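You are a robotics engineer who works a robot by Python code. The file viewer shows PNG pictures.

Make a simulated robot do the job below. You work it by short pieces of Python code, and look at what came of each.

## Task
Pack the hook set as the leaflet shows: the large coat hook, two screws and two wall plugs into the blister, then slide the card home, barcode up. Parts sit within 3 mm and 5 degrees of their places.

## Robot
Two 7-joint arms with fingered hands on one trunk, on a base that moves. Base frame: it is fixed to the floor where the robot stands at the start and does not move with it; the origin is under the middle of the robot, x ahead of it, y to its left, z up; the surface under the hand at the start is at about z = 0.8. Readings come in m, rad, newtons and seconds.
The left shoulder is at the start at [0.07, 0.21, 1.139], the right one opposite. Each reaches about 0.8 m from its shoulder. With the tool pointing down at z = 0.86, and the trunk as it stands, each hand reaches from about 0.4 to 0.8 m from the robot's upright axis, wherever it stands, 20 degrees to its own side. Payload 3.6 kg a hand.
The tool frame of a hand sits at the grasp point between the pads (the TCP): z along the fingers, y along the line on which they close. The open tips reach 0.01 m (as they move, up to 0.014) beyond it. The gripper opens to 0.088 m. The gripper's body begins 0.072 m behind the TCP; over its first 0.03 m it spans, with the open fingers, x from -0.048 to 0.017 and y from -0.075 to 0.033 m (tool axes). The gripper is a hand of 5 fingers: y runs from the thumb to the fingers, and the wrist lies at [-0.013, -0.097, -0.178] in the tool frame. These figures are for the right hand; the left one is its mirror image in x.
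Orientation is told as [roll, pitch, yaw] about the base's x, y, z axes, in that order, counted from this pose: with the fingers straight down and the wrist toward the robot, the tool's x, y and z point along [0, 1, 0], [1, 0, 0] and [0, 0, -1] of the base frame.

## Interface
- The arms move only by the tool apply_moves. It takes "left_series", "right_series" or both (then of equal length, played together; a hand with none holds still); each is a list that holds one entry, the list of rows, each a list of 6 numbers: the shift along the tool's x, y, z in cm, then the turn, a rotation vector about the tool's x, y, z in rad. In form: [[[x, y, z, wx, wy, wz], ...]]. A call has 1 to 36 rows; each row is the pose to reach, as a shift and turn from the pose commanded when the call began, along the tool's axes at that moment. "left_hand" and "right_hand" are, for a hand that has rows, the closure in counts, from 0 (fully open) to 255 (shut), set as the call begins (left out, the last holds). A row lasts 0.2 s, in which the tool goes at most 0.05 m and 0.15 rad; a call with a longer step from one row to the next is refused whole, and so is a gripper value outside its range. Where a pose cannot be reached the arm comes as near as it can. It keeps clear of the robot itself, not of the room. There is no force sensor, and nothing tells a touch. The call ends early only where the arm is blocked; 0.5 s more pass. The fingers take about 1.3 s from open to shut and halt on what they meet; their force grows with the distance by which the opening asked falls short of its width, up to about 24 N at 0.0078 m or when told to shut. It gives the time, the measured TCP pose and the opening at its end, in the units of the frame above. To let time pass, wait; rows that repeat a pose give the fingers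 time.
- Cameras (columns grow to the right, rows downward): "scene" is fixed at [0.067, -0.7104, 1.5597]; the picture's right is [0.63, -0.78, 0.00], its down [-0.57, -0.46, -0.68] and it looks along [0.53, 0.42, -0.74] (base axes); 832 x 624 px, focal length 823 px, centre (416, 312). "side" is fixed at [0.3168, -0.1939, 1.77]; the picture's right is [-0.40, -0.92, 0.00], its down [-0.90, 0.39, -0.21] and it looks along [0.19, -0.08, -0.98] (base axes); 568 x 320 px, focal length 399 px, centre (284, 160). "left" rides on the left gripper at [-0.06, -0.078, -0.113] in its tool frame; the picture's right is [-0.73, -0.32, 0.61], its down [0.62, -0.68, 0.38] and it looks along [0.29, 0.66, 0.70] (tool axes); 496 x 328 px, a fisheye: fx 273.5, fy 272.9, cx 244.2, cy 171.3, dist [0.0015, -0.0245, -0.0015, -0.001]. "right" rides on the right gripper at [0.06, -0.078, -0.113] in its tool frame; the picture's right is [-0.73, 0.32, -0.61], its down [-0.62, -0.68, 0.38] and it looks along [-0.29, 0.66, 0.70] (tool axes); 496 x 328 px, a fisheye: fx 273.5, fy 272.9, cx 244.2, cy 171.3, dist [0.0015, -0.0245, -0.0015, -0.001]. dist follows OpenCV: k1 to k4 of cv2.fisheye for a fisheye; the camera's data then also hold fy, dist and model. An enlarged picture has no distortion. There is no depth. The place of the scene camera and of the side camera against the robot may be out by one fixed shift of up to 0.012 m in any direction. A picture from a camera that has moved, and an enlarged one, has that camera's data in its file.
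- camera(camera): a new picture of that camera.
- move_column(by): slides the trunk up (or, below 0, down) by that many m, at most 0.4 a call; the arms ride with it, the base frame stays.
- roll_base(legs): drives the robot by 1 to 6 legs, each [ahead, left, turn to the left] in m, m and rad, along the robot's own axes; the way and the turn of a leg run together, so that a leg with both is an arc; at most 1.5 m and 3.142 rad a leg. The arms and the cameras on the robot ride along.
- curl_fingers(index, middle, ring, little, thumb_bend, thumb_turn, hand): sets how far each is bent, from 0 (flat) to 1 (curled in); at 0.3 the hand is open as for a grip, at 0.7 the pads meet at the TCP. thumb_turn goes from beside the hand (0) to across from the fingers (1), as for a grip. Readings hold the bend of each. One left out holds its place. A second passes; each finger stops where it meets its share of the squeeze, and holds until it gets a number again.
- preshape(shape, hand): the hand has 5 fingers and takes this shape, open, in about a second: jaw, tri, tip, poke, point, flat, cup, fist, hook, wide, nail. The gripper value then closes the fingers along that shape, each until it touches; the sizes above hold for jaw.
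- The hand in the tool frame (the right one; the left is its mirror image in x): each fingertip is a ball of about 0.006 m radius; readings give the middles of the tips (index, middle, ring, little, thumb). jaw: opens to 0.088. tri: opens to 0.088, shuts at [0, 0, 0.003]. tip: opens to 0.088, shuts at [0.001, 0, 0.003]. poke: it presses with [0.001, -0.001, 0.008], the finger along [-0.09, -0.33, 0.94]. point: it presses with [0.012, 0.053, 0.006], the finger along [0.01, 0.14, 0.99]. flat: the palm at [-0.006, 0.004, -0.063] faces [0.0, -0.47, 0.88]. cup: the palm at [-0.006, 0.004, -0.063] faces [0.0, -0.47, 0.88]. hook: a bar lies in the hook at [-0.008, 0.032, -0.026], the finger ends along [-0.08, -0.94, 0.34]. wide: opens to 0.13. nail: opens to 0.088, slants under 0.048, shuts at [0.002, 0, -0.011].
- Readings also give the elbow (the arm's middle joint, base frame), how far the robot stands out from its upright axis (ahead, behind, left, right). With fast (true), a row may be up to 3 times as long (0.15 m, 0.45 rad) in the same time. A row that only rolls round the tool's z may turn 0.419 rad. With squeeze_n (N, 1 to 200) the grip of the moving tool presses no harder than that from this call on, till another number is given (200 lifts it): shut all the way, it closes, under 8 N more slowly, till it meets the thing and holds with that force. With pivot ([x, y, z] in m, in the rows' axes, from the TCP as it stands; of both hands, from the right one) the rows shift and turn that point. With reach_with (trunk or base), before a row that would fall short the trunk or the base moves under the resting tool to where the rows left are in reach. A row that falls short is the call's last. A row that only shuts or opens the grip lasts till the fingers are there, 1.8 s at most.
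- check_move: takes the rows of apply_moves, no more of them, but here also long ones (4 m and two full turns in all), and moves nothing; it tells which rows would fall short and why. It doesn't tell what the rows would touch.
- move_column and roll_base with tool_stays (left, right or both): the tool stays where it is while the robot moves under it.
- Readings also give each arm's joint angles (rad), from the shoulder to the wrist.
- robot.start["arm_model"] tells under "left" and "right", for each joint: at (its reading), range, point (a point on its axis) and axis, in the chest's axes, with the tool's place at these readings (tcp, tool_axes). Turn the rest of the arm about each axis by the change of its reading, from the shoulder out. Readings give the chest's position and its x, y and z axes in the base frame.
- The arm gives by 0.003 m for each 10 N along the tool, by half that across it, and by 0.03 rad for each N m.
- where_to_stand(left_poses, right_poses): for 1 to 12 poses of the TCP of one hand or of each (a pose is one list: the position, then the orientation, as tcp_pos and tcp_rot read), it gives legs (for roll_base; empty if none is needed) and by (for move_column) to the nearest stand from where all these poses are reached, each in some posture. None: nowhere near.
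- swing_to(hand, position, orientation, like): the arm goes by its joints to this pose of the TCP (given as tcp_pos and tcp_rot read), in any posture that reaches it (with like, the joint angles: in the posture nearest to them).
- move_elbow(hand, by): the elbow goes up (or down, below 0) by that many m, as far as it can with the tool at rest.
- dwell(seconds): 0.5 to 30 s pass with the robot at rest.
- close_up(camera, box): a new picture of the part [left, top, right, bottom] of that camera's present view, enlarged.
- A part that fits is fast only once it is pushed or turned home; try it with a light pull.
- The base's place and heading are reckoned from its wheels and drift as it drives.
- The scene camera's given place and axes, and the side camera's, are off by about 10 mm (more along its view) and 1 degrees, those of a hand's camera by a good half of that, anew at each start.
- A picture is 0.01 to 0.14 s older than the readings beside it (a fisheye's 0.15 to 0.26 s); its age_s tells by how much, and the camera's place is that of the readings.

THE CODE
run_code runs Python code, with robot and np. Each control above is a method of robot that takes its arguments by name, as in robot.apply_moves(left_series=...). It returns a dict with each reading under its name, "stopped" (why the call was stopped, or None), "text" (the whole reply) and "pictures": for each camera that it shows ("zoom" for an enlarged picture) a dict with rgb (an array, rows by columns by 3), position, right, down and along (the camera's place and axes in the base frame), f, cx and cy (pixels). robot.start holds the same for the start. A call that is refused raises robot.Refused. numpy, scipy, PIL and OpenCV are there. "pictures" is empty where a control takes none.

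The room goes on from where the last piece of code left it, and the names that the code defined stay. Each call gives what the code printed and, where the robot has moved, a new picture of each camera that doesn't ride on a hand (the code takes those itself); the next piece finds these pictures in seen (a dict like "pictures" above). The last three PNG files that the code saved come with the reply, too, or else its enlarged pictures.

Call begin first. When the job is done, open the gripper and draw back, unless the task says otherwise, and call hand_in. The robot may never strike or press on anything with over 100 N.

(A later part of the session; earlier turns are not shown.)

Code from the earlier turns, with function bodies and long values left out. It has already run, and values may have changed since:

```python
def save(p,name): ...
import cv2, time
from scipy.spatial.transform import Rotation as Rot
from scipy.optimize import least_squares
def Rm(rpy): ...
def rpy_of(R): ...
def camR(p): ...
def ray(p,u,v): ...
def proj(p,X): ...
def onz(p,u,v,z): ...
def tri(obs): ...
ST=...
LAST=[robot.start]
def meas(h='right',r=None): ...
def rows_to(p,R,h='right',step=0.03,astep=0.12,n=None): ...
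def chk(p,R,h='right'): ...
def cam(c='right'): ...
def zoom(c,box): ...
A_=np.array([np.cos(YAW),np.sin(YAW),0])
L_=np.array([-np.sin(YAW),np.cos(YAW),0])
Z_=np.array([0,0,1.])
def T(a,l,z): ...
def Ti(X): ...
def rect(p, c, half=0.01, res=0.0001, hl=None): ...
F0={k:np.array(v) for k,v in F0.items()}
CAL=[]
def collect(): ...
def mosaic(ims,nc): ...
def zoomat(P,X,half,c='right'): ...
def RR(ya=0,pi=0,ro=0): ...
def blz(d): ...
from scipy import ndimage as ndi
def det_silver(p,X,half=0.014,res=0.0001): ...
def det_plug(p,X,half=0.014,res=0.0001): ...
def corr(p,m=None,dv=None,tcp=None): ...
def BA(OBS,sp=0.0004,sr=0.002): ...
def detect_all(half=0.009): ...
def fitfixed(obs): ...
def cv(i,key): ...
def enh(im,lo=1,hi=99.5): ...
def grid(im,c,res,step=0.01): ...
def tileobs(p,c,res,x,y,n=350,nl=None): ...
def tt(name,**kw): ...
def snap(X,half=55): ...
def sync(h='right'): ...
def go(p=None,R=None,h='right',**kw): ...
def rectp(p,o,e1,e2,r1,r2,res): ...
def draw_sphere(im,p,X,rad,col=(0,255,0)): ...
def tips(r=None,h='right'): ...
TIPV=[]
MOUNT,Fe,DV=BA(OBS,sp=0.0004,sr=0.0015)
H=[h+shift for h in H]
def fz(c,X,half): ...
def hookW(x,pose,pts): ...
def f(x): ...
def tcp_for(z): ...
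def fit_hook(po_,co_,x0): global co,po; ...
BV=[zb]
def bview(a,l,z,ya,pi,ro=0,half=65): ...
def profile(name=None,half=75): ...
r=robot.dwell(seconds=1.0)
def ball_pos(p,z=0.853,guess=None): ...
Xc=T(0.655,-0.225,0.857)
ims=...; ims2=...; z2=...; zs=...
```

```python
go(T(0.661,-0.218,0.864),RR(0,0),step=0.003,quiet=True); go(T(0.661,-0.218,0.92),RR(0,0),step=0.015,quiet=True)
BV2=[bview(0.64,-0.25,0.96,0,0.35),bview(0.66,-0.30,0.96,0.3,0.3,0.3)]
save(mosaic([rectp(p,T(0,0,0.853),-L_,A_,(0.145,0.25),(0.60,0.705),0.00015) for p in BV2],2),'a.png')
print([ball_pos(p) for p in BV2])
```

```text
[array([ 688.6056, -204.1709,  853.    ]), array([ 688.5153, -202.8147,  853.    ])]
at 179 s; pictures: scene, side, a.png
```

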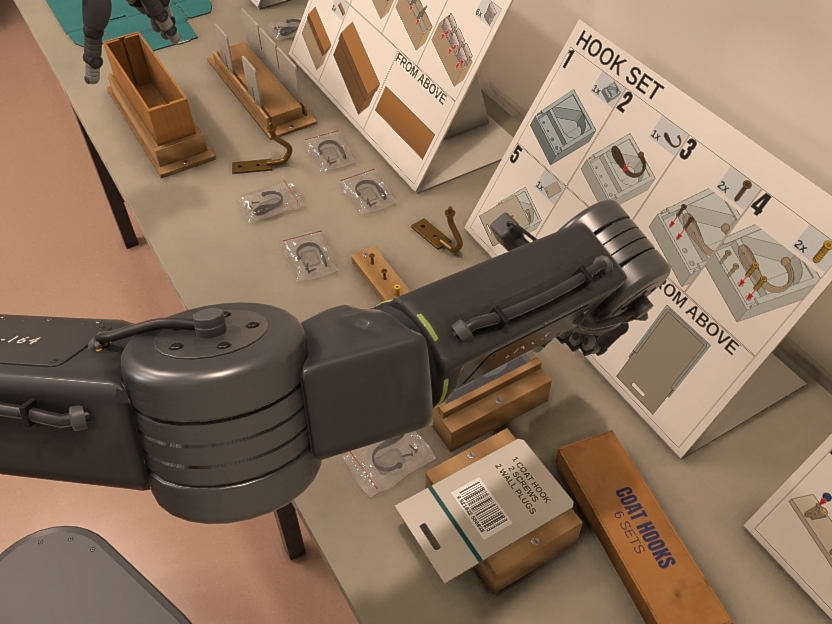

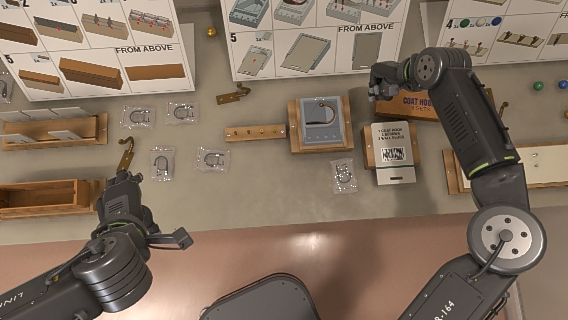

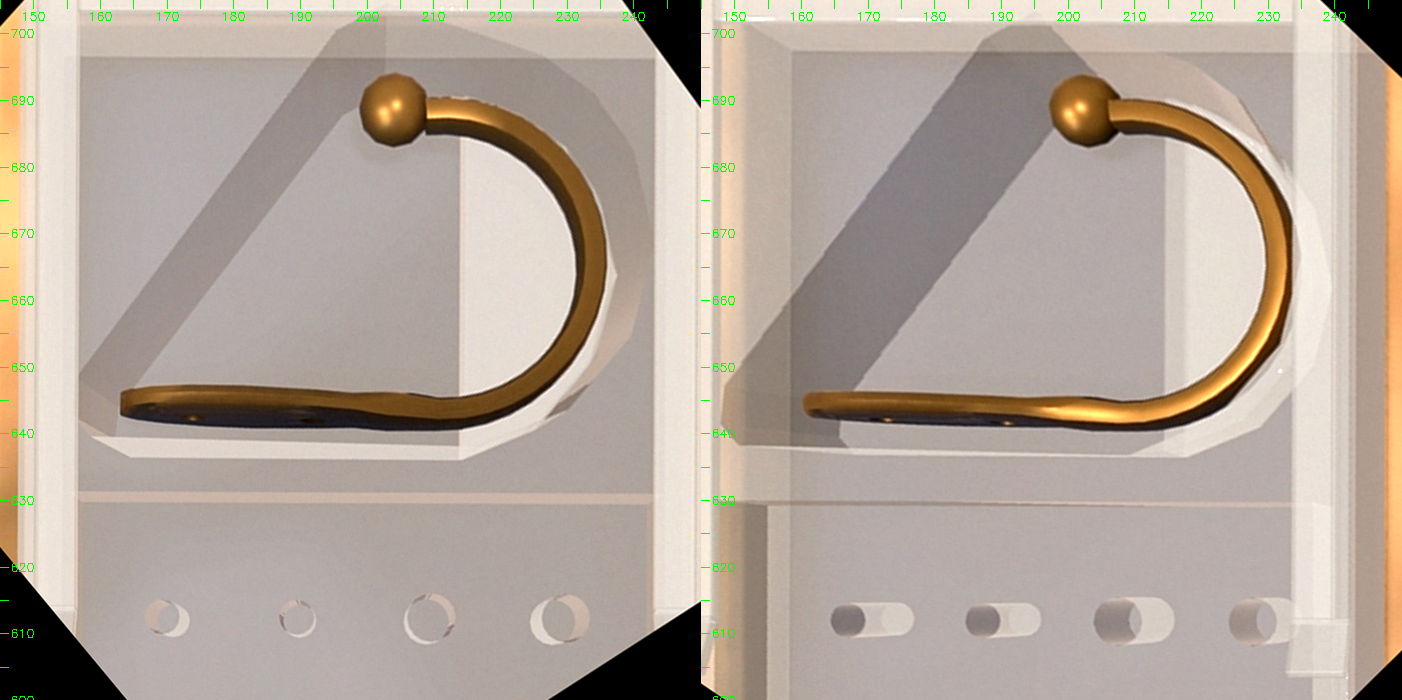

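```python
def cz(i,k): return corr(CAL[i]['z'][k],MOUNT,DV[i],CAL[i]['pose'][0])
idx=[1,2,3,7,12,13,15,16]
ims=[]
for k in ('scr1','scr2','pl1','pl2'):
    for i in idx:
        if k in CAL[i]['z']:
            im=np.ascontiguousarray(enh(rect(cz(i,k),F0[k],0.01,0.0001))); cv2.circle(im,(100,100),38,(0,255,0),1); cv2.drawMarker(im,(100,100),(0,255,0),0,8)
        else: im=np.zeros((201,201,3),np.uint8)
        ims.append(im)
save(mosaic(ims,8),'a.png')
# side-on views
ims=[]
for k in ('scr1','scr2','pl1','pl2'):
    p=cz(16,k); d=F0[k]-p['position']; d[2]=0; d/=np.linalg.norm(d); e1=np.cross(d,Z_)
    o=F0[k].copy(); o[2]=0; ims.append(rectp(p,o,e1,Z_,(-0.012,0.012),(0.803,0.833),0.00006))
save(mosaic(ims,4),'b.png')
```

```text
at 179 s; pictures: a.png, b.png
```

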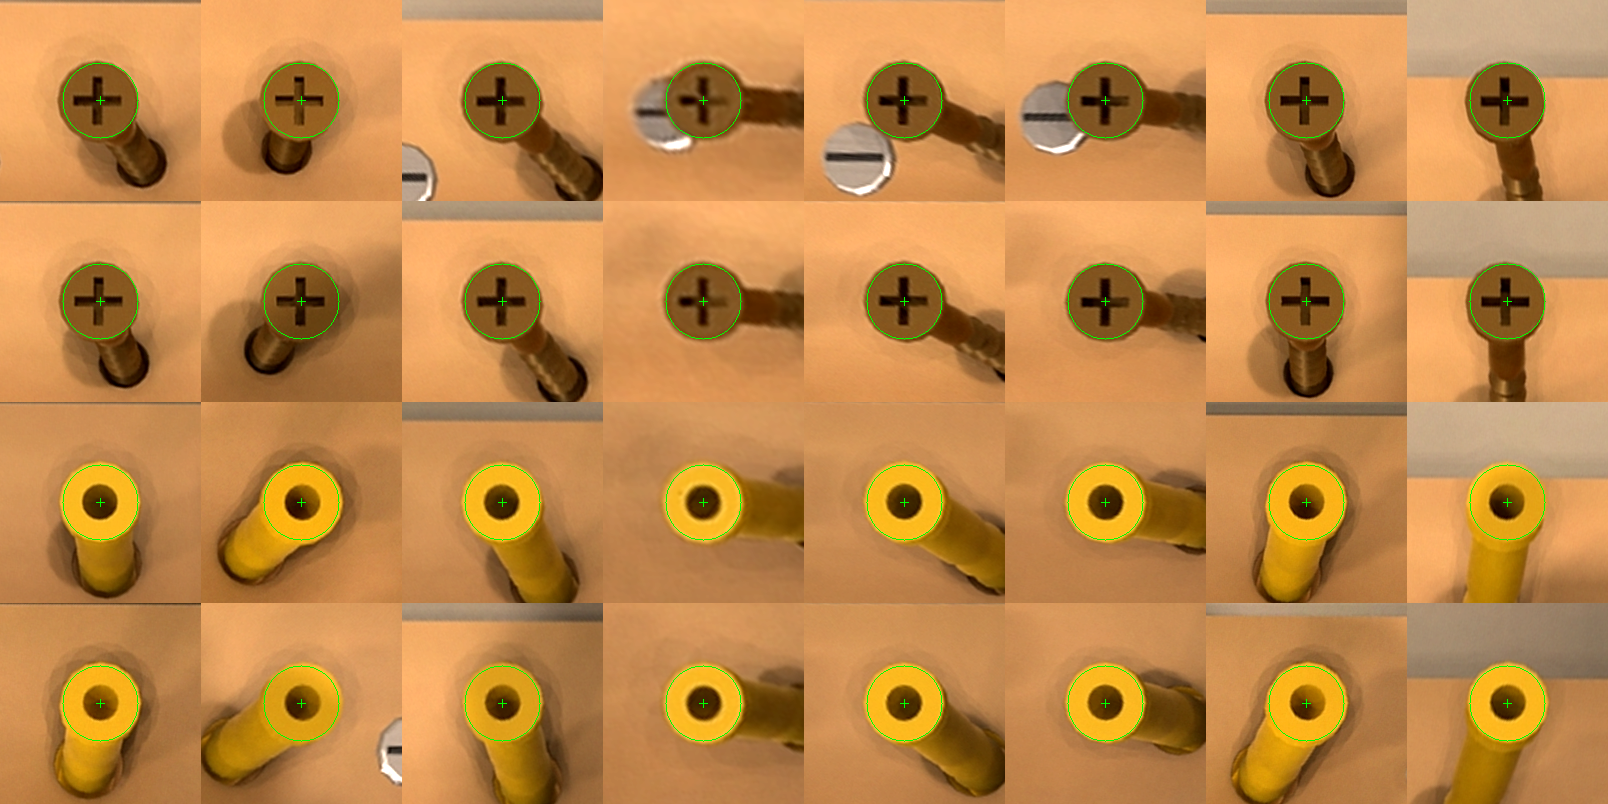

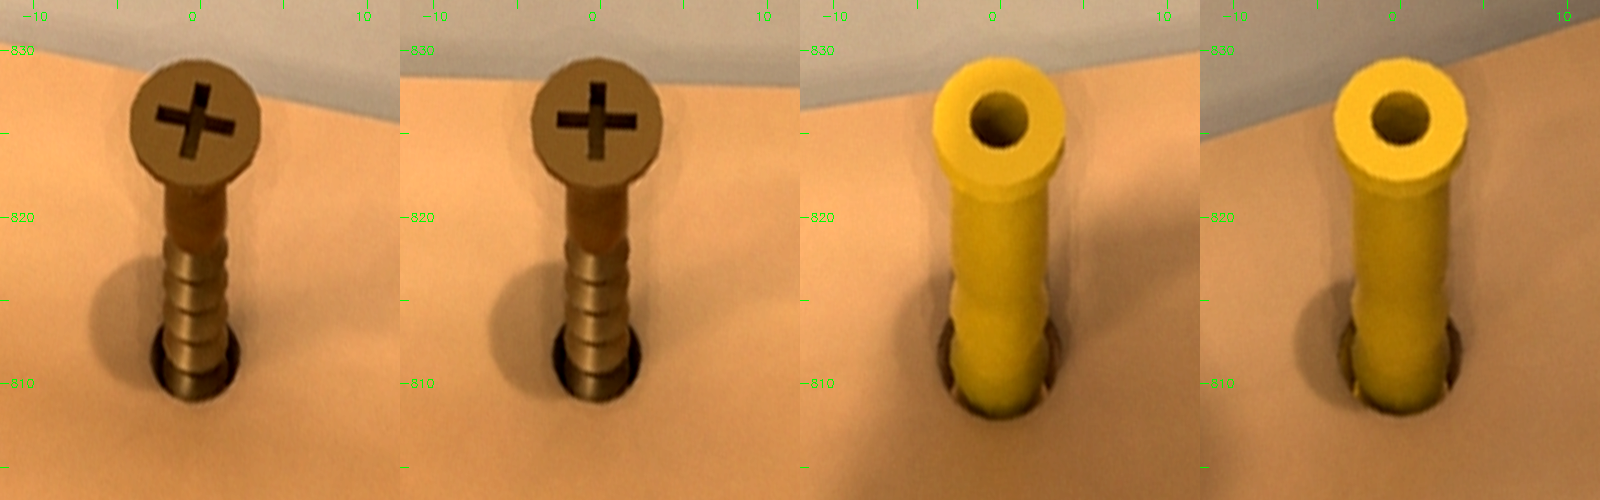

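```python
F0['scr1']=F0['scr1']+T(0,0.00025,0); F0['scr2']=F0['scr2']+T(0,0.00015,0)
ERR=[]
go(T(0.62,-0.12,0.93),RR(0,0))
r=robot.preshape(shape='tip',hand='right'); LAST[0]=r
S=F0['scr1']
go([S[0],S[1],0.88],RR(0,0),grip=210,squeeze_n=4)
go([S[0],S[1],0.845],RR(0,0),step=0.01); print(LAST[0]['right_fingertips'],LAST[0]['right_joint angles'])
def both(X,hh=45,hs=35):
    z2=snap(X,hh); zs=fz('scene',X,hs); return z2,zs
def circ(im,p,X,rad,col=(0,255,0)):
    t=np.linspace(0,2*np.pi,48); pts=X+rad*(np.cos(t)[:,None]*A_+np.sin(t)[:,None]*L_)
    cv2.polylines(im,[np.round(proj(p,pts)*8).astype(np.int32)],True,col,1,cv2.LINE_AA,3)
z2,zs=both(S+Z_*0.005,55,40)
ims=[]
for p in (z2,zs):
    im=np.ascontiguousarray(enh(p['rgb']))
    for k in ('scr1','scr2','pl1','sL'): circ(im,p,F0[k],0.004)
    for i in (0,4): draw_sphere(im,p,tips()[i],0.006,(255,0,0))
    ims.append(im)
save(mosaic(ims,2),'a.png')
```

```text
at [ 0.5419 -0.3223  0.9303] rpy [-0.003 -0.003 -0.341] err mm [-0.9832  0.311   0.3   ] gap 0.0 t 180.9
at [ 0.5968 -0.2246  0.8883] rpy [-0.005 -0.001 -0.342] err mm [-11.3942 -16.3567   8.3   ] gap 0.0156 t 183.5
!! off target 0.021592999314827707 0.005914810091343574
clock: 183.5
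left_tcp_pos: [0.4674, -0.0286, 1.1131]
left_tcp_rot: [0.002, 0.002, 0.002]
left_finger_gap: 0.0876
left_shape: jaw
left_bend: [0.3, 0.3, 0.3, 0.3, 0.3, 0.97]
left_fingertips: [[-0.0055, 0.0492, 0.0019], [0.0093, 0.0496, 0.0023], [0.023, 0.0505, -0.0011], [0.0368, 0.0482, -0.0163], [-0.0002, -0.0503, 0.0013]]
left_joint angles: [2.196, 0.297, -1.745, 1.88, 1.496, -1.407, 1.592]
left_e
at [ 0.5983 -0.2233  0.8861] rpy [-0.005 -0.001 -0.342] err mm [ -9.8942 -15.0567  41.1   ] gap 0.0134 t 184.1
!! off target 0.04487546982848273 0.005914810091343574
clock: 184.1
left_tcp_pos: [0.4677, -0.0284, 1.1129]
left_tcp_rot: [0.002, 0.002, 0.002]
left_finger_gap: 0.0876
left_shape: jaw
left_bend: [0.3, 0.3, 0.3, 0.3, 0.3, 0.97]
left_fingertips: [[-0.0055, 0.0492, 0.0019], [0.0093, 0.0496, 0.0023], [0.023, 0.0505, -0.0011], [0.0368, 0.0482, -0.0163], [-0.0002, -0.0503, 0.0013]]
left_joint angles: [2.196, 0.298, -1.745, 1.88, 1.496, -1.407, 1.592]
left_e
[[-0.0005, 0.0133, 0.0028], [-0.0074, -0.003, -0.0401], [-0.0205, -0.0055, -0.0455], [-0.0297, -0.0068, -0.0522], [0.0005, -0.0144, 0.0033]] [-1.152, 2.557, 0.693, 1.712, 1.058, -0.862, 1.745]
at 185 s; pictures: scene, side, a.png
```

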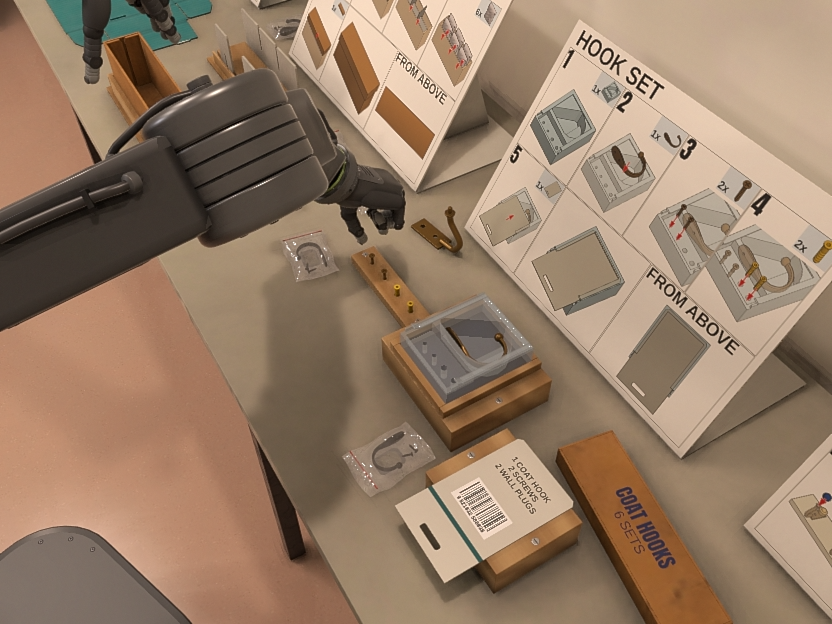

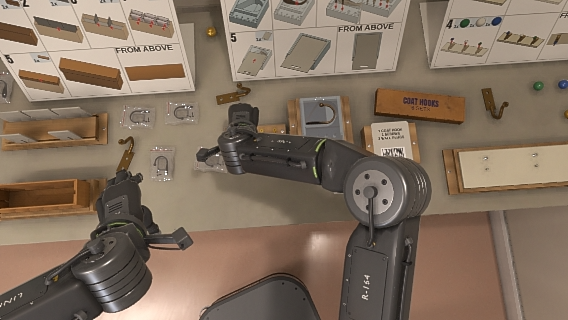

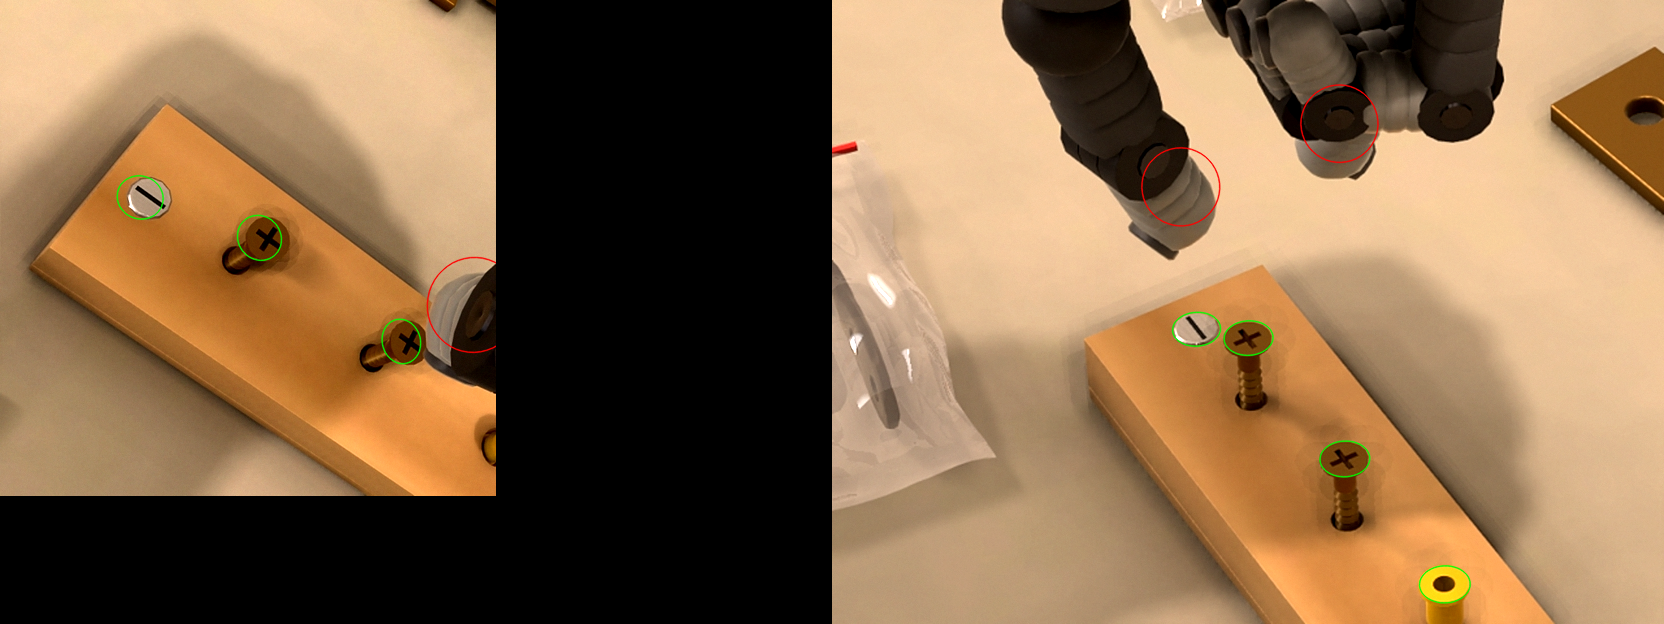

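```python
def snap(X,half=55):
    LAST[0]=robot.dwell(seconds=0.5); P=cam(); return corr(zoomat(corr(P),X,half))
AM=robot.start['arm_model']
def fk(q,h='right',chest=None):
    m=AM[h]; R=np.eye(3); t=np.zeros(3); pts=[]
    for i in range(7):
        ax=np.array(m['axis'][i]); pt=np.array(m['point'][i]); pts.append(R@pt+t)
        Ri=Rot.from_rotvec(ax/np.linalg.norm(ax)*(q[i]-m['at'][i])).as_matrix(); ti=pt-Ri@pt
        t=R@ti+t; R=R@Ri
    c=np.array(LAST[0]['chest position']) if chest is None else chest
    return R@np.array(m['tcp'])+t+c, R@np.array(m['tool_axes']).T, np.array(pts)+c
def ik(p,R,q0,ez_,h='right',chest=None):
    lo,hi=np.array(AM[h]['range']).T
    def f(q):
        pp,Rr,pts=fk(q,h,chest); return np.concatenate([(pp-p)*10,Rot.from_matrix(Rr.T@R).as_rotvec(),[(pts[3][2]-ez_)*3]])
    s=least_squares(f,np.clip(q0,lo+1e-3,hi-1e-3),bounds=(lo,hi)); q=s.x
    return q,np.linalg.norm(s.fun[:6]),np.min(np.minimum(q-lo,hi-q)),fk(q,h,chest)[2][3]
r=robot.dwell(seconds=0.5); LAST[0]=r; q0=np.array(r['right_joint angles']); print(fk(q0)[0],r['right_tcp_pos'],r['right_elbow'],r['chest position'])
for dz in (0,-0.1,-0.2):
    c=np.array(r['chest position'])+[0,0,dz]
    for name,p in (('scr1',S),('h4',H[3]+Z_*0.02)):
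        for e in (1.25,1.2,1.1,1.0):
            q,res,mg,el=ik(p,RR(0,0),q0,e,chest=c); print(dz,name,e,np.round(q,2),round(res,3),round(mg,2),el)
```

```text
[ 0.5959 -0.2225  0.8883] [0.5983, -0.2234, 0.8859] [0.3241, -0.3644, 1.2326] [0.0039, -0.0002, 1.1459]
0 scr1 1.25 [-1.15  2.57  0.49  1.72  0.77 -0.5   2.08] 0.377 0.0 [ 0.3239 -0.3644  1.2313]
0 scr1 1.2 [-1.15  2.57  0.48  1.72  0.76 -0.5   2.09] 0.377 0.0 [ 0.3239 -0.3645  1.2313]
0 scr1 1.1 [-1.15  2.57  0.48  1.72  0.75 -0.49  2.1 ] 0.377 0.0 [ 0.3239 -0.3645  1.2312]
0 scr1 1.0 [-1.15  2.57  0.48  1.72  0.74 -0.49  2.11] 0.378 0.0 [ 0.3239 -0.3646  1.2312]
0 h4 1.25 [-0.71  2.11  0.08  1.91  0.83 -0.55  1.61] 0.0 0.44 [ 0.1977 -0.4704  1.25  ]
0 h4 1.2 [-0.82  1.89  0.35  1.91  0.88 -0.72  1.35] 0.0 0.33 [ 0.1684 -0.4966  1.2   ]
0 h4 1.1 [-1.15  1.72  0.79  1.92  0.85 -0.81  1.2 ] 0.048 0.0 [ 0.1409 -0.5091  1.1554]
0 h4 1.0 [-1.15  1.66  0.79  1.95  0.79 -0.75  1.2 ] 0.127 0.0 [ 0.124  -0.5126  1.1478]
-0.1 scr1 1.25 [-1.02  2.57  0.63  1.74  1.15 -0.75  1.72] 0.119 0.0 [ 0.311  -0.3615  1.1667]
-0.1 scr1 1.2 [-1.06  2.57  0.68  1.71  1.16 -0.82  1.69] 0.067 0.0 [ 0.3159 -0.3604  1.158 ]
-0.1 scr1 1.1 [-1.15  2.53  0.82  1.68  1.14 -0.94  1.62] 0.016 0.0 [ 0.32   -0.368   1.1361]
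-0.1 scr1 1.0 [-1.15  2.49  0.83  1.71  1.1  -0.91  1.63] 0.062 0.0 [ 0.3146 -0.3774  1.1338]
-0.1 h4 1.25 [-0.39  2.45 -0.2   1.96  1.29 -0.33  1.41] 0.0 0.12 [ 0.1864 -0.4099  1.25  ]
-0.1 h4 1.2 [-0.34  2.17 -0.04  1.96  1.27 -0.61  1.23] 0.0 0.39 [ 0.1571 -0.4621  1.2   ]
-0.1 h4 1.1 [-0.53  1.79  0.42  1.96  1.15 -1.    1.03] 0.0 0.42 [ 0.1336 -0.506   1.1   ]
-0.1 h4 1.0 [-1.15  1.64  1.14  1.98  1.07 -1.09  0.96] 0.048 0.0 [ 0.1216 -0.5129  1.0558]
-0.2 scr1 1.25 [-0.76  2.57  0.59  1.77  1.41 -0.76  1.53] 0.154 0.0 [ 0.2728 -0.3622  1.1227]
-0.2 scr1 1.2 [-0.8   2.57  0.63  1.74  1.42 -0.82  1.5 ] 0.112 0.0 [ 0.2786 -0.3613  1.1167]
-0.2 scr1 1.1 [-0.9   2.57  0.77  1.67  1.43 -0.98  1.44] 0.003 0.0 [ 0.2943 -0.3587  1.0981]
-0.2 scr1 1.0 [-1.15  2.41  1.16  1.68  1.23 -1.22  1.37] 0.018 0.0 [ 0.3018 -0.3929  1.037 ]
-0.2 h4 1.25 [-0.17  2.57 -0.24  1.91  2.   -0.41  0.76] 0.019 0.0 [ 0.1426 -0.3814  1.1918]
-0.2 h4 1.2 [-0.18  2.57 -0.23  1.9   2.03 -0.42  0.74] 0.003 0.0 [ 0.145  -0.3812  1.1913]
-0.2 h4 1.1 [-0.14  2.1   0.1   1.89  1.56 -0.9   0.91] 0.0 0.46 [ 0.1225 -0.4712  1.1   ]
-0.2 h4 1.0 [-0.64  1.76  0.87  1.89  1.32 -1.29  0.85] 0.0 0.12 [ 0.1346 -0.5058  1.    ]
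at 185 s; pictures: scene, side
```

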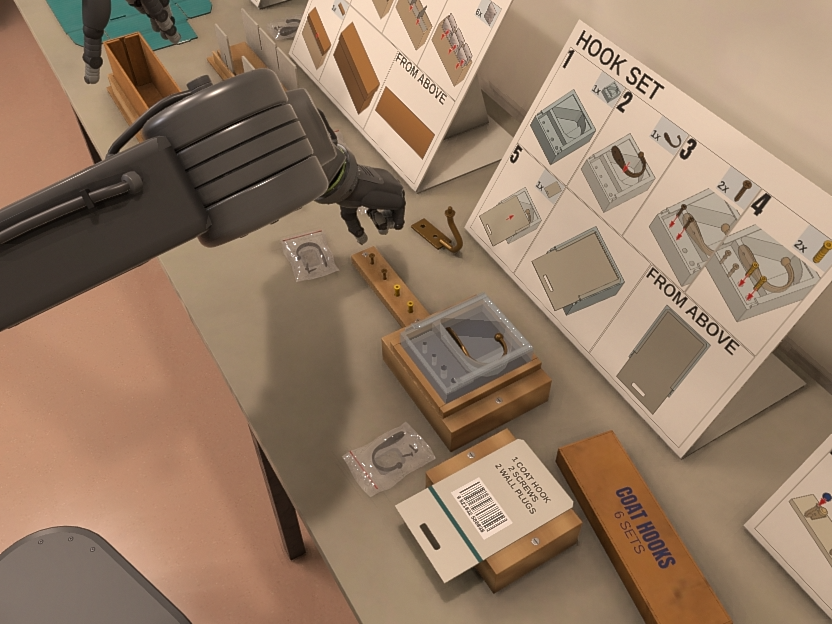

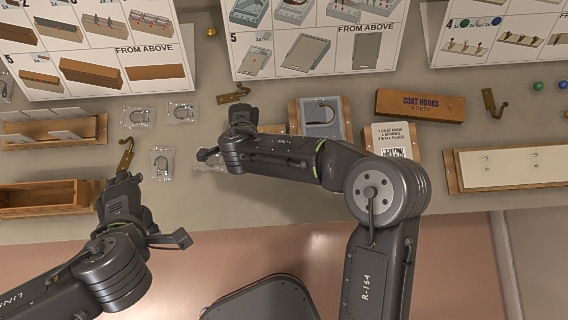

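```python
def best(p,R,dz=0,q0=q0,h='right'):
    c=np.array(LAST[0]['chest position'])+[0,0,dz]; out=[]
    for e in np.arange(0.95,1.36,0.025):
        q,res,mg,el=ik(p,R,q0,e,h,chest=c)
        if res<0.003: out.append((round(mg,2),np.round(q,2),el))
    return max(out,key=lambda t:t[0]) if out else None
for dz in (0,-0.1):
    for ya in (0,0.3,0.6,0.9):
        print(dz,ya,best(S,RR(ya,0),dz))
for k in ('scr2','pl1','pl2'):
    for ya in (0,0.3): print(k,ya,best(F0[k],RR(ya,0),-0.1))
```

```text
0 0 None
0 0.3 None
0 0.6 None
0 0.9 None
-0.1 0 None
-0.1 0.3 (np.float64(0.05), array([-1.08,  2.52,  0.7 ,  1.69,  1.2 , -0.68,  1.35]), array([ 0.3114, -0.3727,  1.15  ]))
-0.1 0.6 (np.float64(0.08), array([-1.06,  2.48,  0.66,  1.65,  1.42, -0.47,  0.87]), array([ 0.3047, -0.3822,  1.15  ]))
-0.1 0.9 (np.float64(0.08), array([-1.06,  2.49,  0.61,  1.56,  2.06, -0.35,  0.01]), array([ 0.305 , -0.3817,  1.15  ]))
scr2 0 (np.float64(0.07), array([-1.07,  2.49,  0.71,  1.73,  1.15, -0.88,  1.62]), array([ 0.3067, -0.3793,  1.15  ]))
scr2 0.3 (np.float64(0.11), array([-1.05,  2.43,  0.67,  1.73,  1.18, -0.66,  1.31]), array([ 0.2945, -0.3951,  1.15  ]))
pl1 0 (np.float64(0.12), array([-1.03,  2.41,  0.67,  1.77,  1.12, -0.86,  1.59]), array([ 0.2891, -0.4013,  1.15  ]))
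pl1 0.3 (np.float64(0.15), array([-1.  ,  2.35,  0.62,  1.77,  1.17, -0.64,  1.25]), array([ 0.2763, -0.4149,  1.15  ]))
pl2 0 (np.float64(0.17), array([-0.99,  2.33,  0.61,  1.81,  1.1 , -0.83,  1.55]), array([ 0.2703, -0.4206,  1.15  ]))
pl2 0.3 (np.float64(0.2), array([-0.95,  2.28,  0.55,  1.79,  1.18, -0.6 ,  1.19]), array([ 0.2574, -0.4321,  1.15  ]))
at 185 s; pictures: none, as the robot has not moved
```

```python
rng=np.random.default_rng(0)
def ikm(p,R,q0,h='right',chest=None,w=0.02):
    lo,hi=np.array(AM[h]['range']).T
    def f(q,w):
        pp,Rr,pts=fk(q,h,chest); m=np.minimum(q-lo,hi-q)
        return np.concatenate([(pp-p)*10,Rot.from_matrix(Rr.T@R).as_rotvec(),w*np.maximum(0,0.6-m)**2])
    s=least_squares(f,np.clip(q0,lo+1e-3,hi-1e-3),bounds=(lo,hi),args=(w,),max_nfev=80); q=s.x
    return q,np.linalg.norm(s.fun[:6]),np.min(np.minimum(q-lo,hi-q)),fk(q,h,chest)[2][3]
def search(p,R,dz=0,h='right',n=25):
    lo,hi=np.array(AM[h]['range']).T; c=np.array(LAST[0]['chest position'])+[0,0,dz]; out=[]
    for i in range(n):
        q,res,mg,el=ikm(p,R,rng.uniform(lo,hi),h,c,0.1)
        if res<0.004 and not any(np.abs(q-o[1]).max()<0.3 for o in out): out.append((mg,q,el))
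    return sorted(out,key=lambda t:-t[0])
for dz in (0,-0.12):
    for nm,p in (('scr1',S),('h4',H[3]+Z_*0.02)):
        for o in search(p,RR(0,0),dz)[:4]: print(dz,nm,round(o[0],2),np.round(o[1],2),o[2])
```

```text
0 scr1 0.42 [ 1.61  0.64 -2.1   1.57  0.86 -0.99  1.66] [ 0.3336 -0.3715  1.1437]
0 scr1 0.42 [ 1.61  0.64 -2.1   1.57 -2.28  0.99 -1.48] [ 0.3336 -0.3714  1.1437]
0 scr1 0.03 [ 0.51 -0.23  0.18  1.57 -0.42 -1.39  0.13] [ 0.2425 -0.143   0.8986]
0 h4 0.51 [ 1.69  1.42 -2.01  1.91  0.87 -0.9   1.14] [ 0.1458 -0.508   1.1434]
0 h4 0.5 [ 1.58  1.42 -1.89  1.91 -2.28  0.91 -2.01] [ 0.1444 -0.5083  1.1389]
0 h4 0.44 [-0.72  2.07  0.12  1.91  0.85 -0.58  1.55] [ 0.1915 -0.4767  1.2408]
0 h4 0.24 [ 1.94 -0.17  2.3   1.91  2.26  0.8   1.34] [ 0.3638 -0.1796  1.2403]
-0.12 scr1 0.35 [ 1.94  0.67 -2.17  1.68  1.14 -1.06  1.54] [ 0.3163 -0.3792  1.1049]
-0.12 scr1 0.35 [ 1.94  0.67 -2.17  1.68 -2.01  1.06 -1.6 ] [ 0.3164 -0.3792  1.1049]
-0.12 scr1 0.02 [-1.09  2.55  0.8   1.68  1.21 -0.95  1.59] [ 0.3166 -0.3634  1.1321]
-0.12 h4 0.56 [-0.3   1.99  0.11  1.95  1.28 -0.83  1.08] [ 0.137  -0.4881  1.1395]
-0.12 h4 0.56 [-0.3   1.99  0.11  1.95 -1.86  0.83 -2.06] [ 0.1371 -0.4881  1.1395]
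-0.12 h4 0.26 [ 2.17  1.45 -2.14  1.95 -2.    1.16 -2.21] [ 0.1312 -0.5104  1.0489]
-0.12 h4 0.26 [ 2.17  1.45 -2.14  1.95  1.14 -1.16  0.93] [ 0.1312 -0.5105  1.0489]
at 185 s; pictures: none, as the robot has not moved
```

```python
def ikq2(p,R,q0,q2):
    lo,hi=np.array(AM['right']['range']).T
    def f(q):
        pp,Rr,pts=fk(q); return np.concatenate([(pp-p)*10,Rot.from_matrix(Rr.T@R).as_rotvec(),[(q[1]-q2)]])
    s=least_squares(f,q0,bounds=(lo,hi)); return s.x,s.fun
for p in ([0.45,-0.42,1.0],[0.45,-0.42,0.97],[0.42,-0.45,1.02]):
    q,fu=ikq2(np.array(p),RR(0,0),np.array([-0.7,1.7,0.5,2.0,1.0,-1.0,1.1]),1.62); print(p,np.round(q,2),np.round(fu,3))
    qf=q+np.array([np.pi,np.pi-2*q[1],-np.pi,0,0,0,0]); print(np.round(qf,2),fk(qf)[0])
    P_=np.array([fk(q+(qf-q)*t)[0] for t in np.linspace(0,1,21)]); print(P_.min(0),P_.max(0))
```

```text
[0.45, -0.42, 1.0] [ 1.09  1.62 -1.    2.12  1.13 -1.22  0.93] [ 0.  0.  0. -0.  0.  0.  0.]
[ 4.24  1.52 -4.15  2.12  1.13 -1.22  0.93] [ 0.4499 -0.4199  1.0001]
[ 0.4499 -0.42    0.9938] [ 0.4591 -0.3999  1.0011]
[0.45, -0.42, 0.97] [ 1.24  1.62 -1.25  2.13  1.06 -1.15  0.97] [ 0.  0.  0. -0.  0.  0.  0.]
[ 4.39  1.52 -4.39  2.13  1.06 -1.15  0.97] [ 0.4499 -0.4199  0.97  ]
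[ 0.4499 -0.42    0.9647] [ 0.4595 -0.3993  0.9717]
[0.42, -0.45, 1.02] [-1.15  1.49  1.37  2.09  1.21 -1.41  0.78] [ 0.043  0.015  0.01  -0.074  0.054 -0.024 -0.134]
[ 1.99  1.66 -1.77  2.09  1.21 -1.41  0.78] [ 0.4244 -0.4485  1.021 ]
[ 0.4243 -0.449   1.0187] [ 0.4425 -0.422   1.0326]
at 185 s; pictures: none, as the robot has not moved
```

```python
sync()
go([0.56,-0.27,0.95],RR(0,0)); pF=np.array([0.48,-0.42,0.98]); go(pF,RR(0,0))
q=np.array(LAST[0]['right_joint angles']); print(q,LAST[0]['right_elbow'])
qt,res,mg,el=ikm(pF,RR(0,0),np.array([1.6,1.45,-1.6,2.0,1.0,-1.1,1.0]),w=0.1); print(qt,res,mg,el)
F_=[fk(q+(qt-q)*t) for t in np.linspace(0,1,21)]
P_=np.array([f_[0] for f_ in F_]); E_=np.array([f_[2][3] for f_ in F_]); print(P_.min(0),P_.max(0),E_.min(0),E_.max(0))
```

```text
at [ 0.5594 -0.2716  0.948 ] rpy [ 0.008  0.001 -0.341] err mm [-0.6 -1.6 -2. ] gap 0.0134 t 186.2
at [ 0.4797 -0.4216  0.978 ] rpy [ 0.008  0.003 -0.341] err mm [-0.3 -1.6 -2. ] gap 0.0134 t 188.0
[-0.351  1.689  0.314  2.033  1.126 -1.079  0.998] [0.1134, -0.5137, 1.176]
[ 2.1186  1.5091 -2.1046  2.026   1.0909 -1.1619  0.9626] 0.0008949874657927871 0.25182891677178043 [ 0.116  -0.5155  1.1572]
[ 0.4628 -0.4432  0.9674] [ 0.48   -0.4193  0.9804] [ 0.0914 -0.5182  1.1464] [ 0.116  -0.5144  1.1797]
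at 188 s; pictures: scene, side
```

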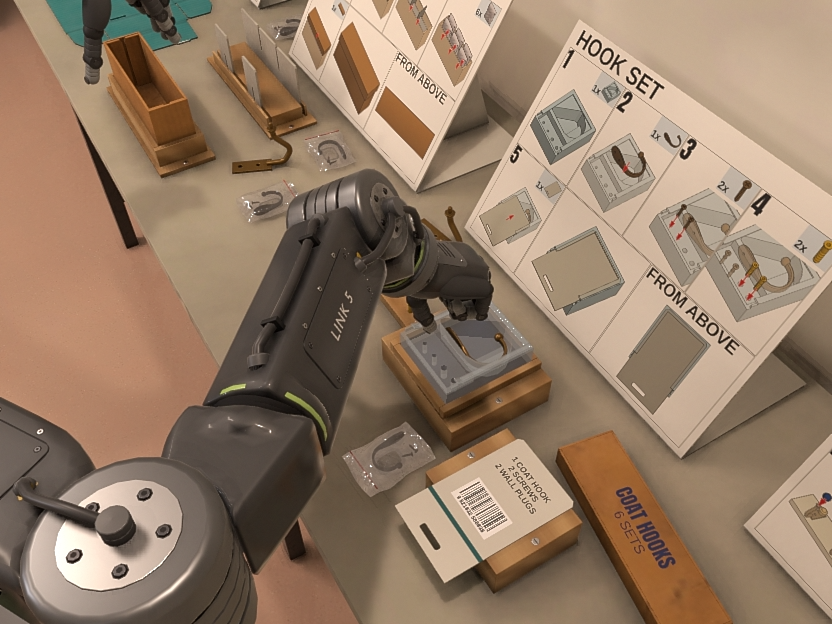

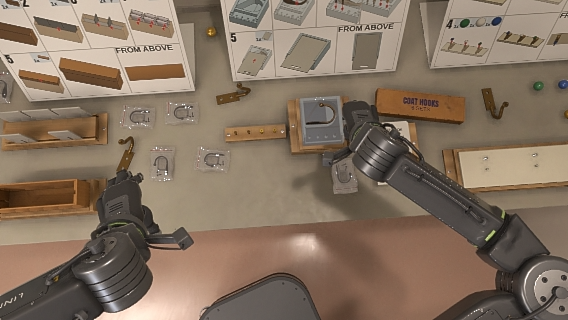

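```python
pF2=np.array([0.53,-0.37,0.98])
qt,res,mg,el=ikm(pF2,RR(0,0),qt,w=0.1); print(qt,mg)
P_=np.array([fk(q+(qt-q)*t)[0] for t in np.linspace(0,1,21)]); print(P_.min(0),P_.max(0))
assert P_[:,2].min()>0.94 and P_[:,0].max()<0.58
def swing(p,R,like,h='right'):
    r=robot.swing_to(hand=h,position=[float(x) for x in p],orientation=[float(x) for x in rpy_of(R)],like=[float(x) for x in like]); LAST[0]=r
    ST[h]['p'],ST[h]['R']=np.array(p,float),R; print(r['stopped'],r[h+'_tcp_pos'],r[h+'_tcp_rot'],r[h+'_joint angles'],r[h+'_elbow']); return r
r=swing(pF2,RR(0,0),qt)
print(chk([S[0],S[1],0.845],RR(0,0)))
go([S[0],S[1],0.90],RR(0,0)); go([S[0],S[1],0.845],RR(0,0),step=0.012); print(LAST[0]['right_joint angles'])
def show(X,hh=55,hs=40,name='a.png',extra=None):
    z2,zs=both(X,hh,hs); ims=[]
    for p in (z2,zs):
        im=np.ascontiguousarray(enh(p['rgb']))
        if extra: extra(im,p)
        ims.append(im)
    save(mosaic(ims,2)[:, :],name); return z2,zs
def ex1(im,p):
    for k in ('scr1','scr2','pl1','pl2','sL'): circ(im,p,F0[k],0.004)
    for i in (0,4): draw_sphere(im,p,tips()[i],0.006,(255,0,0))
z2,zs=show(S+Z_*0.005,extra=ex1)
```

```text
[ 2.0971  1.248  -2.1604  1.9263  1.1078 -1.108   1.1461] 0.30571175290235963
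[ 0.4691 -0.4339  0.9376] [ 0.53   -0.3539  0.9802]
Traceback (most recent call last):
  File "code41", line 5, in <module>
    assert P_[:,2].min()>0.94 and P_[:,0].max()<0.58
           ^^^^^^^^^^^^^^^^^^^^^^^^^^^^^^^^^^^^^^^^^
AssertionError
at 188 s; pictures: none, as the robot has not moved
```

```python
def swing(p,R,like,h='right'):
    r=robot.swing_to(hand=h,position=[float(x) for x in p],orientation=[float(x) for x in rpy_of(R)],like=[float(x) for x in like]); LAST[0]=r
    ST[h]['p'],ST[h]['R']=np.array(p,float),R; print(r['stopped'],r[h+'_tcp_pos'],r[h+'_tcp_rot'],r[h+'_joint angles'],r[h+'_elbow']); return r
r=swing(pF,RR(0,0),[2.1186,1.5091,-2.1046,2.026,1.0909,-1.1619,0.9626])
assert r['right_joint angles'][0]>1.0
r=swing(pF2,RR(0,0),qt)
print(chk([S[0],S[1],0.845],RR(0,0)))
go([S[0],S[1],0.90],RR(0,0)); go([S[0],S[1],0.845],RR(0,0),step=0.012); print(LAST[0]['right_joint angles'])
def show(X,hh=55,hs=40,name='a.png',extra=None):
    z2,zs=both(X,hh,hs); ims=[]
    for p in (z2,zs):
        im=np.ascontiguousarray(enh(p['rgb']))
        if extra: extra(im,p)
        ims.append(im)
    ims[0]=cv2.resize(ims[0],(624,624),interpolation=cv2.INTER_CUBIC)
    save(np.hstack(ims),name); return z2,zs
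def ex1(im,p):
    for k in ('scr1','scr2','pl1','pl2','sL'): circ(im,p,F0[k],0.004)
    for i in (0,4): draw_sphere(im,p,tips()[i],0.006,(255,0,0))
z2,zs=show(S+Z_*0.005,extra=ex1)
```

```text
None [0.4798, -0.4194, 0.98] [-0.001, 0.0, -0.346] [1.566, 1.524, -1.539, 2.037, 1.066, -1.187, 0.956] [0.1103, -0.5137, 1.1522]
None [0.5298, -0.3701, 0.9799] [0.004, 0.003, -0.343] [2.023, 1.267, -2.086, 1.937, 1.08, -1.121, 1.145] [0.1823, -0.4959, 1.1931]
every row is in reach
right fingertips at the last pose, as now bent (base frame): [[0.62, -0.213, 0.842], [0.603, -0.214, 0.885], [0.595, -0.226, 0.891], [0.591, -0.234, 0.897], [0.594, -0.203, 0.842]]
at [ 0.609  -0.2082  0.9   ] rpy [ 0.003  0.003 -0.345] err mm [0.8058 0.0433 0.    ] gap 0.0134 t 195.6
at [ 0.6082 -0.2086  0.8457] rpy [ 0.003  0.003 -0.343] err mm [ 0.0058 -0.3567  0.7   ] gap 0.0134 t 197.4
[1.611, 0.654, -2.068, 1.592, 0.855, -1.016, 1.644]
at 198 s; pictures: scene, side, a.png
```

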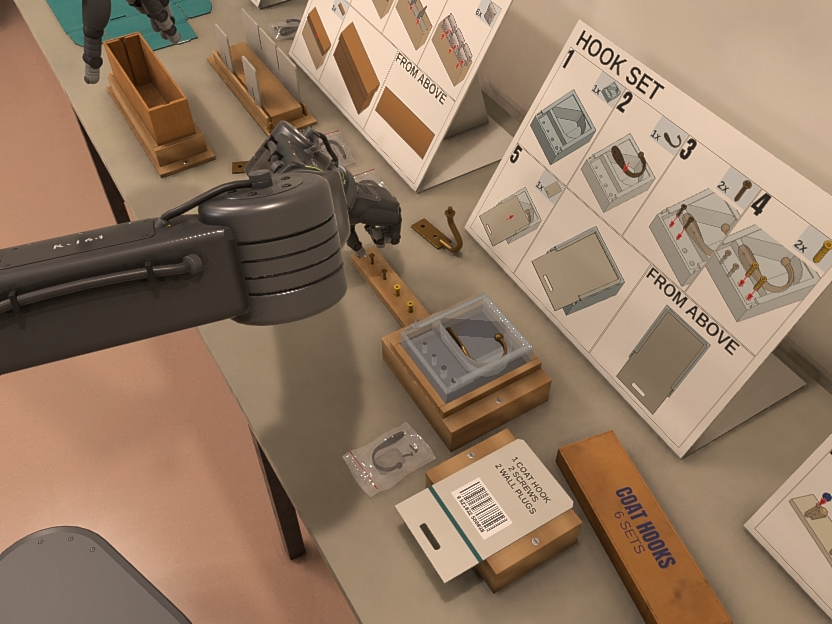

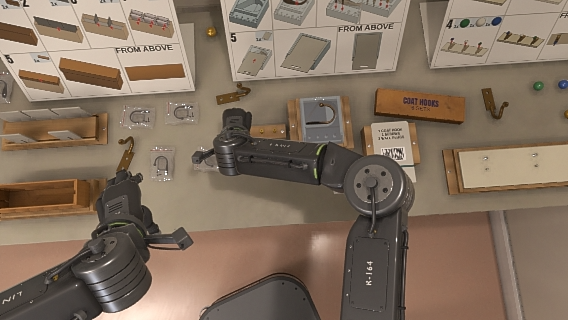

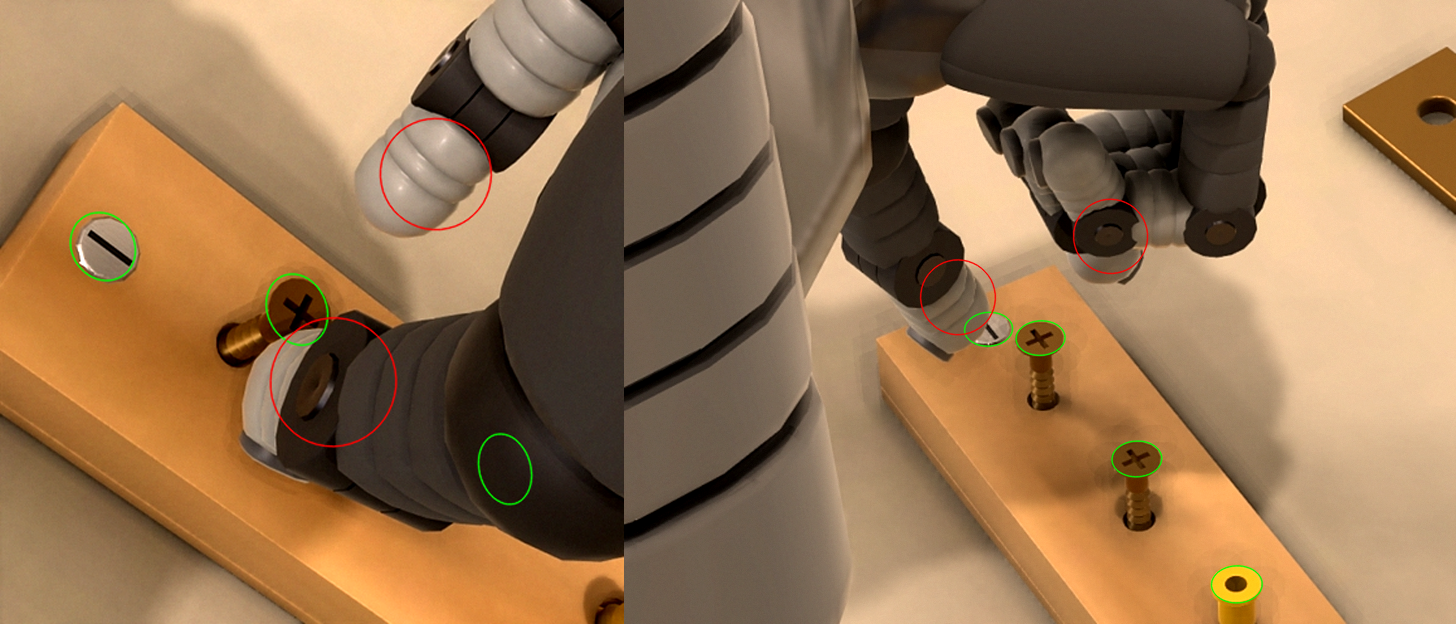

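```python
print(LAST[0]['right_fingertips'],LAST[0]['right_tcp_pos'],LAST[0]['right_bend'])
p,R=meas()
k=496/624
for nm,a,b in (('index',(405*k,188*k),(1103-624,249)),('thumb',(300*k,392*k),(945-624,314))):
    X,e=tri([(z2,*a),(zs,*b)]); print(nm,(X-p)@R*1000,e)
zh=snap(p,40); save(enh(zh['rgb']),'a.png')
```

```text
[[-0.0005, 0.0133, 0.0028], [-0.0074, -0.003, -0.0401], [-0.0205, -0.0055, -0.0455], [-0.0297, -0.0068, -0.0522], [0.0005, -0.0144, 0.0033]] [0.6081, -0.2087, 0.8457] [0.62, 0.93, 0.95, 0.96, 0.64, 1.0]
index [ 0.4694 12.2248  6.3033] [0.26, 0.26]
thumb [  1.6255 -15.9173   6.9052] [0.45, 0.45]
at 198 s; pictures: scene, side, a.png
```

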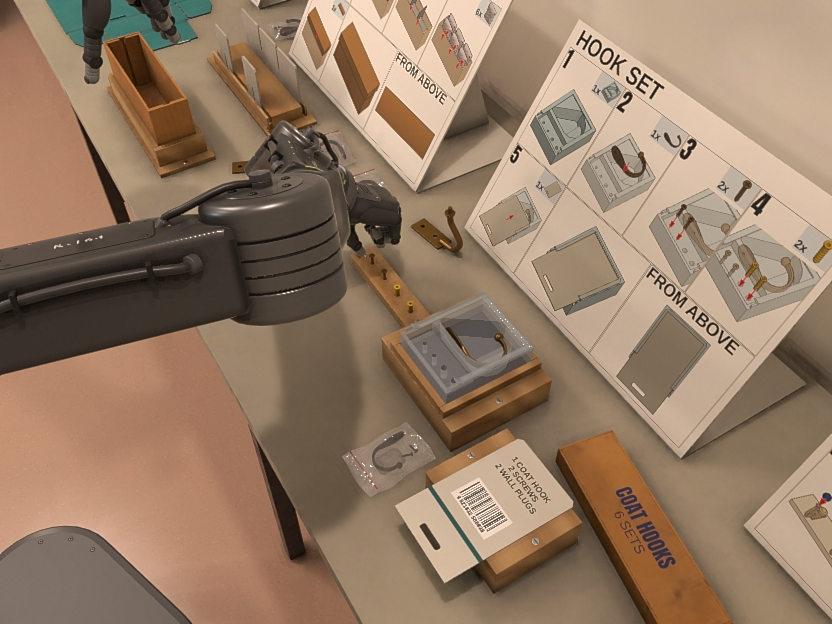

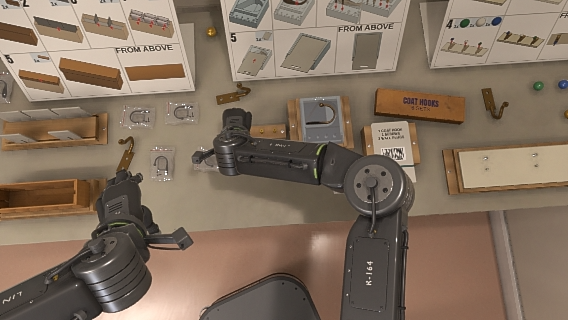

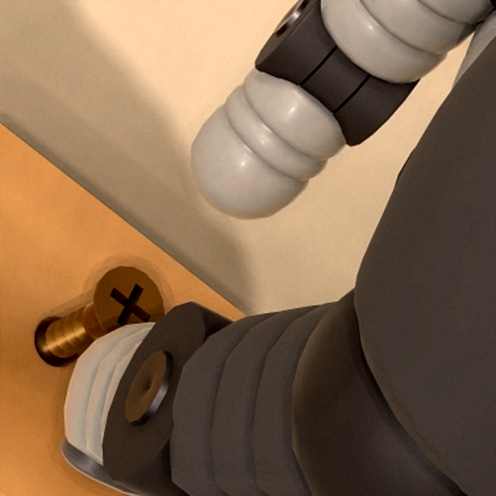

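```python
P=cam(); p,R=meas(); print((P['position']-p)@R, R.T@camR(P))
z,i,X,g=TIPV[7]; print(g,i,{k:v for k,v in z.items() if k in('f','cx','cy')})
# same virtual view of stored and present pictures, in the camera frame
def camview(p,cx,cy,f=1500,n=500):
    jj,ii=np.meshgrid(np.arange(n),np.arange(n)); x=(jj-n/2)/f+cx; y=(ii-n/2)/f+cy
    return cv2.remap(p['rgb'],(x*p['f']+p['cx']).astype(np.float32),(y*p['f']+p['cy']).astype(np.float32),cv2.INTER_CUBIC)
save(mosaic([enh(camview(TIPV[7][0],-0.15,0.15)),enh(camview(TIPV[9][0],-0.15,0.15)),enh(camview(zh,-0.15,0.15))],3),'a.png')
```

```text
[ 0.0603 -0.0783 -0.1111] [[-0.7257 -0.6238 -0.2903]
 [ 0.3216 -0.6805  0.6584]
 [-0.6083  0.3845  0.6945]]
200 4 {'f': 1850.3, 'cx': 363.5, 'cy': -236.2}
at 198 s; pictures: a.png
```

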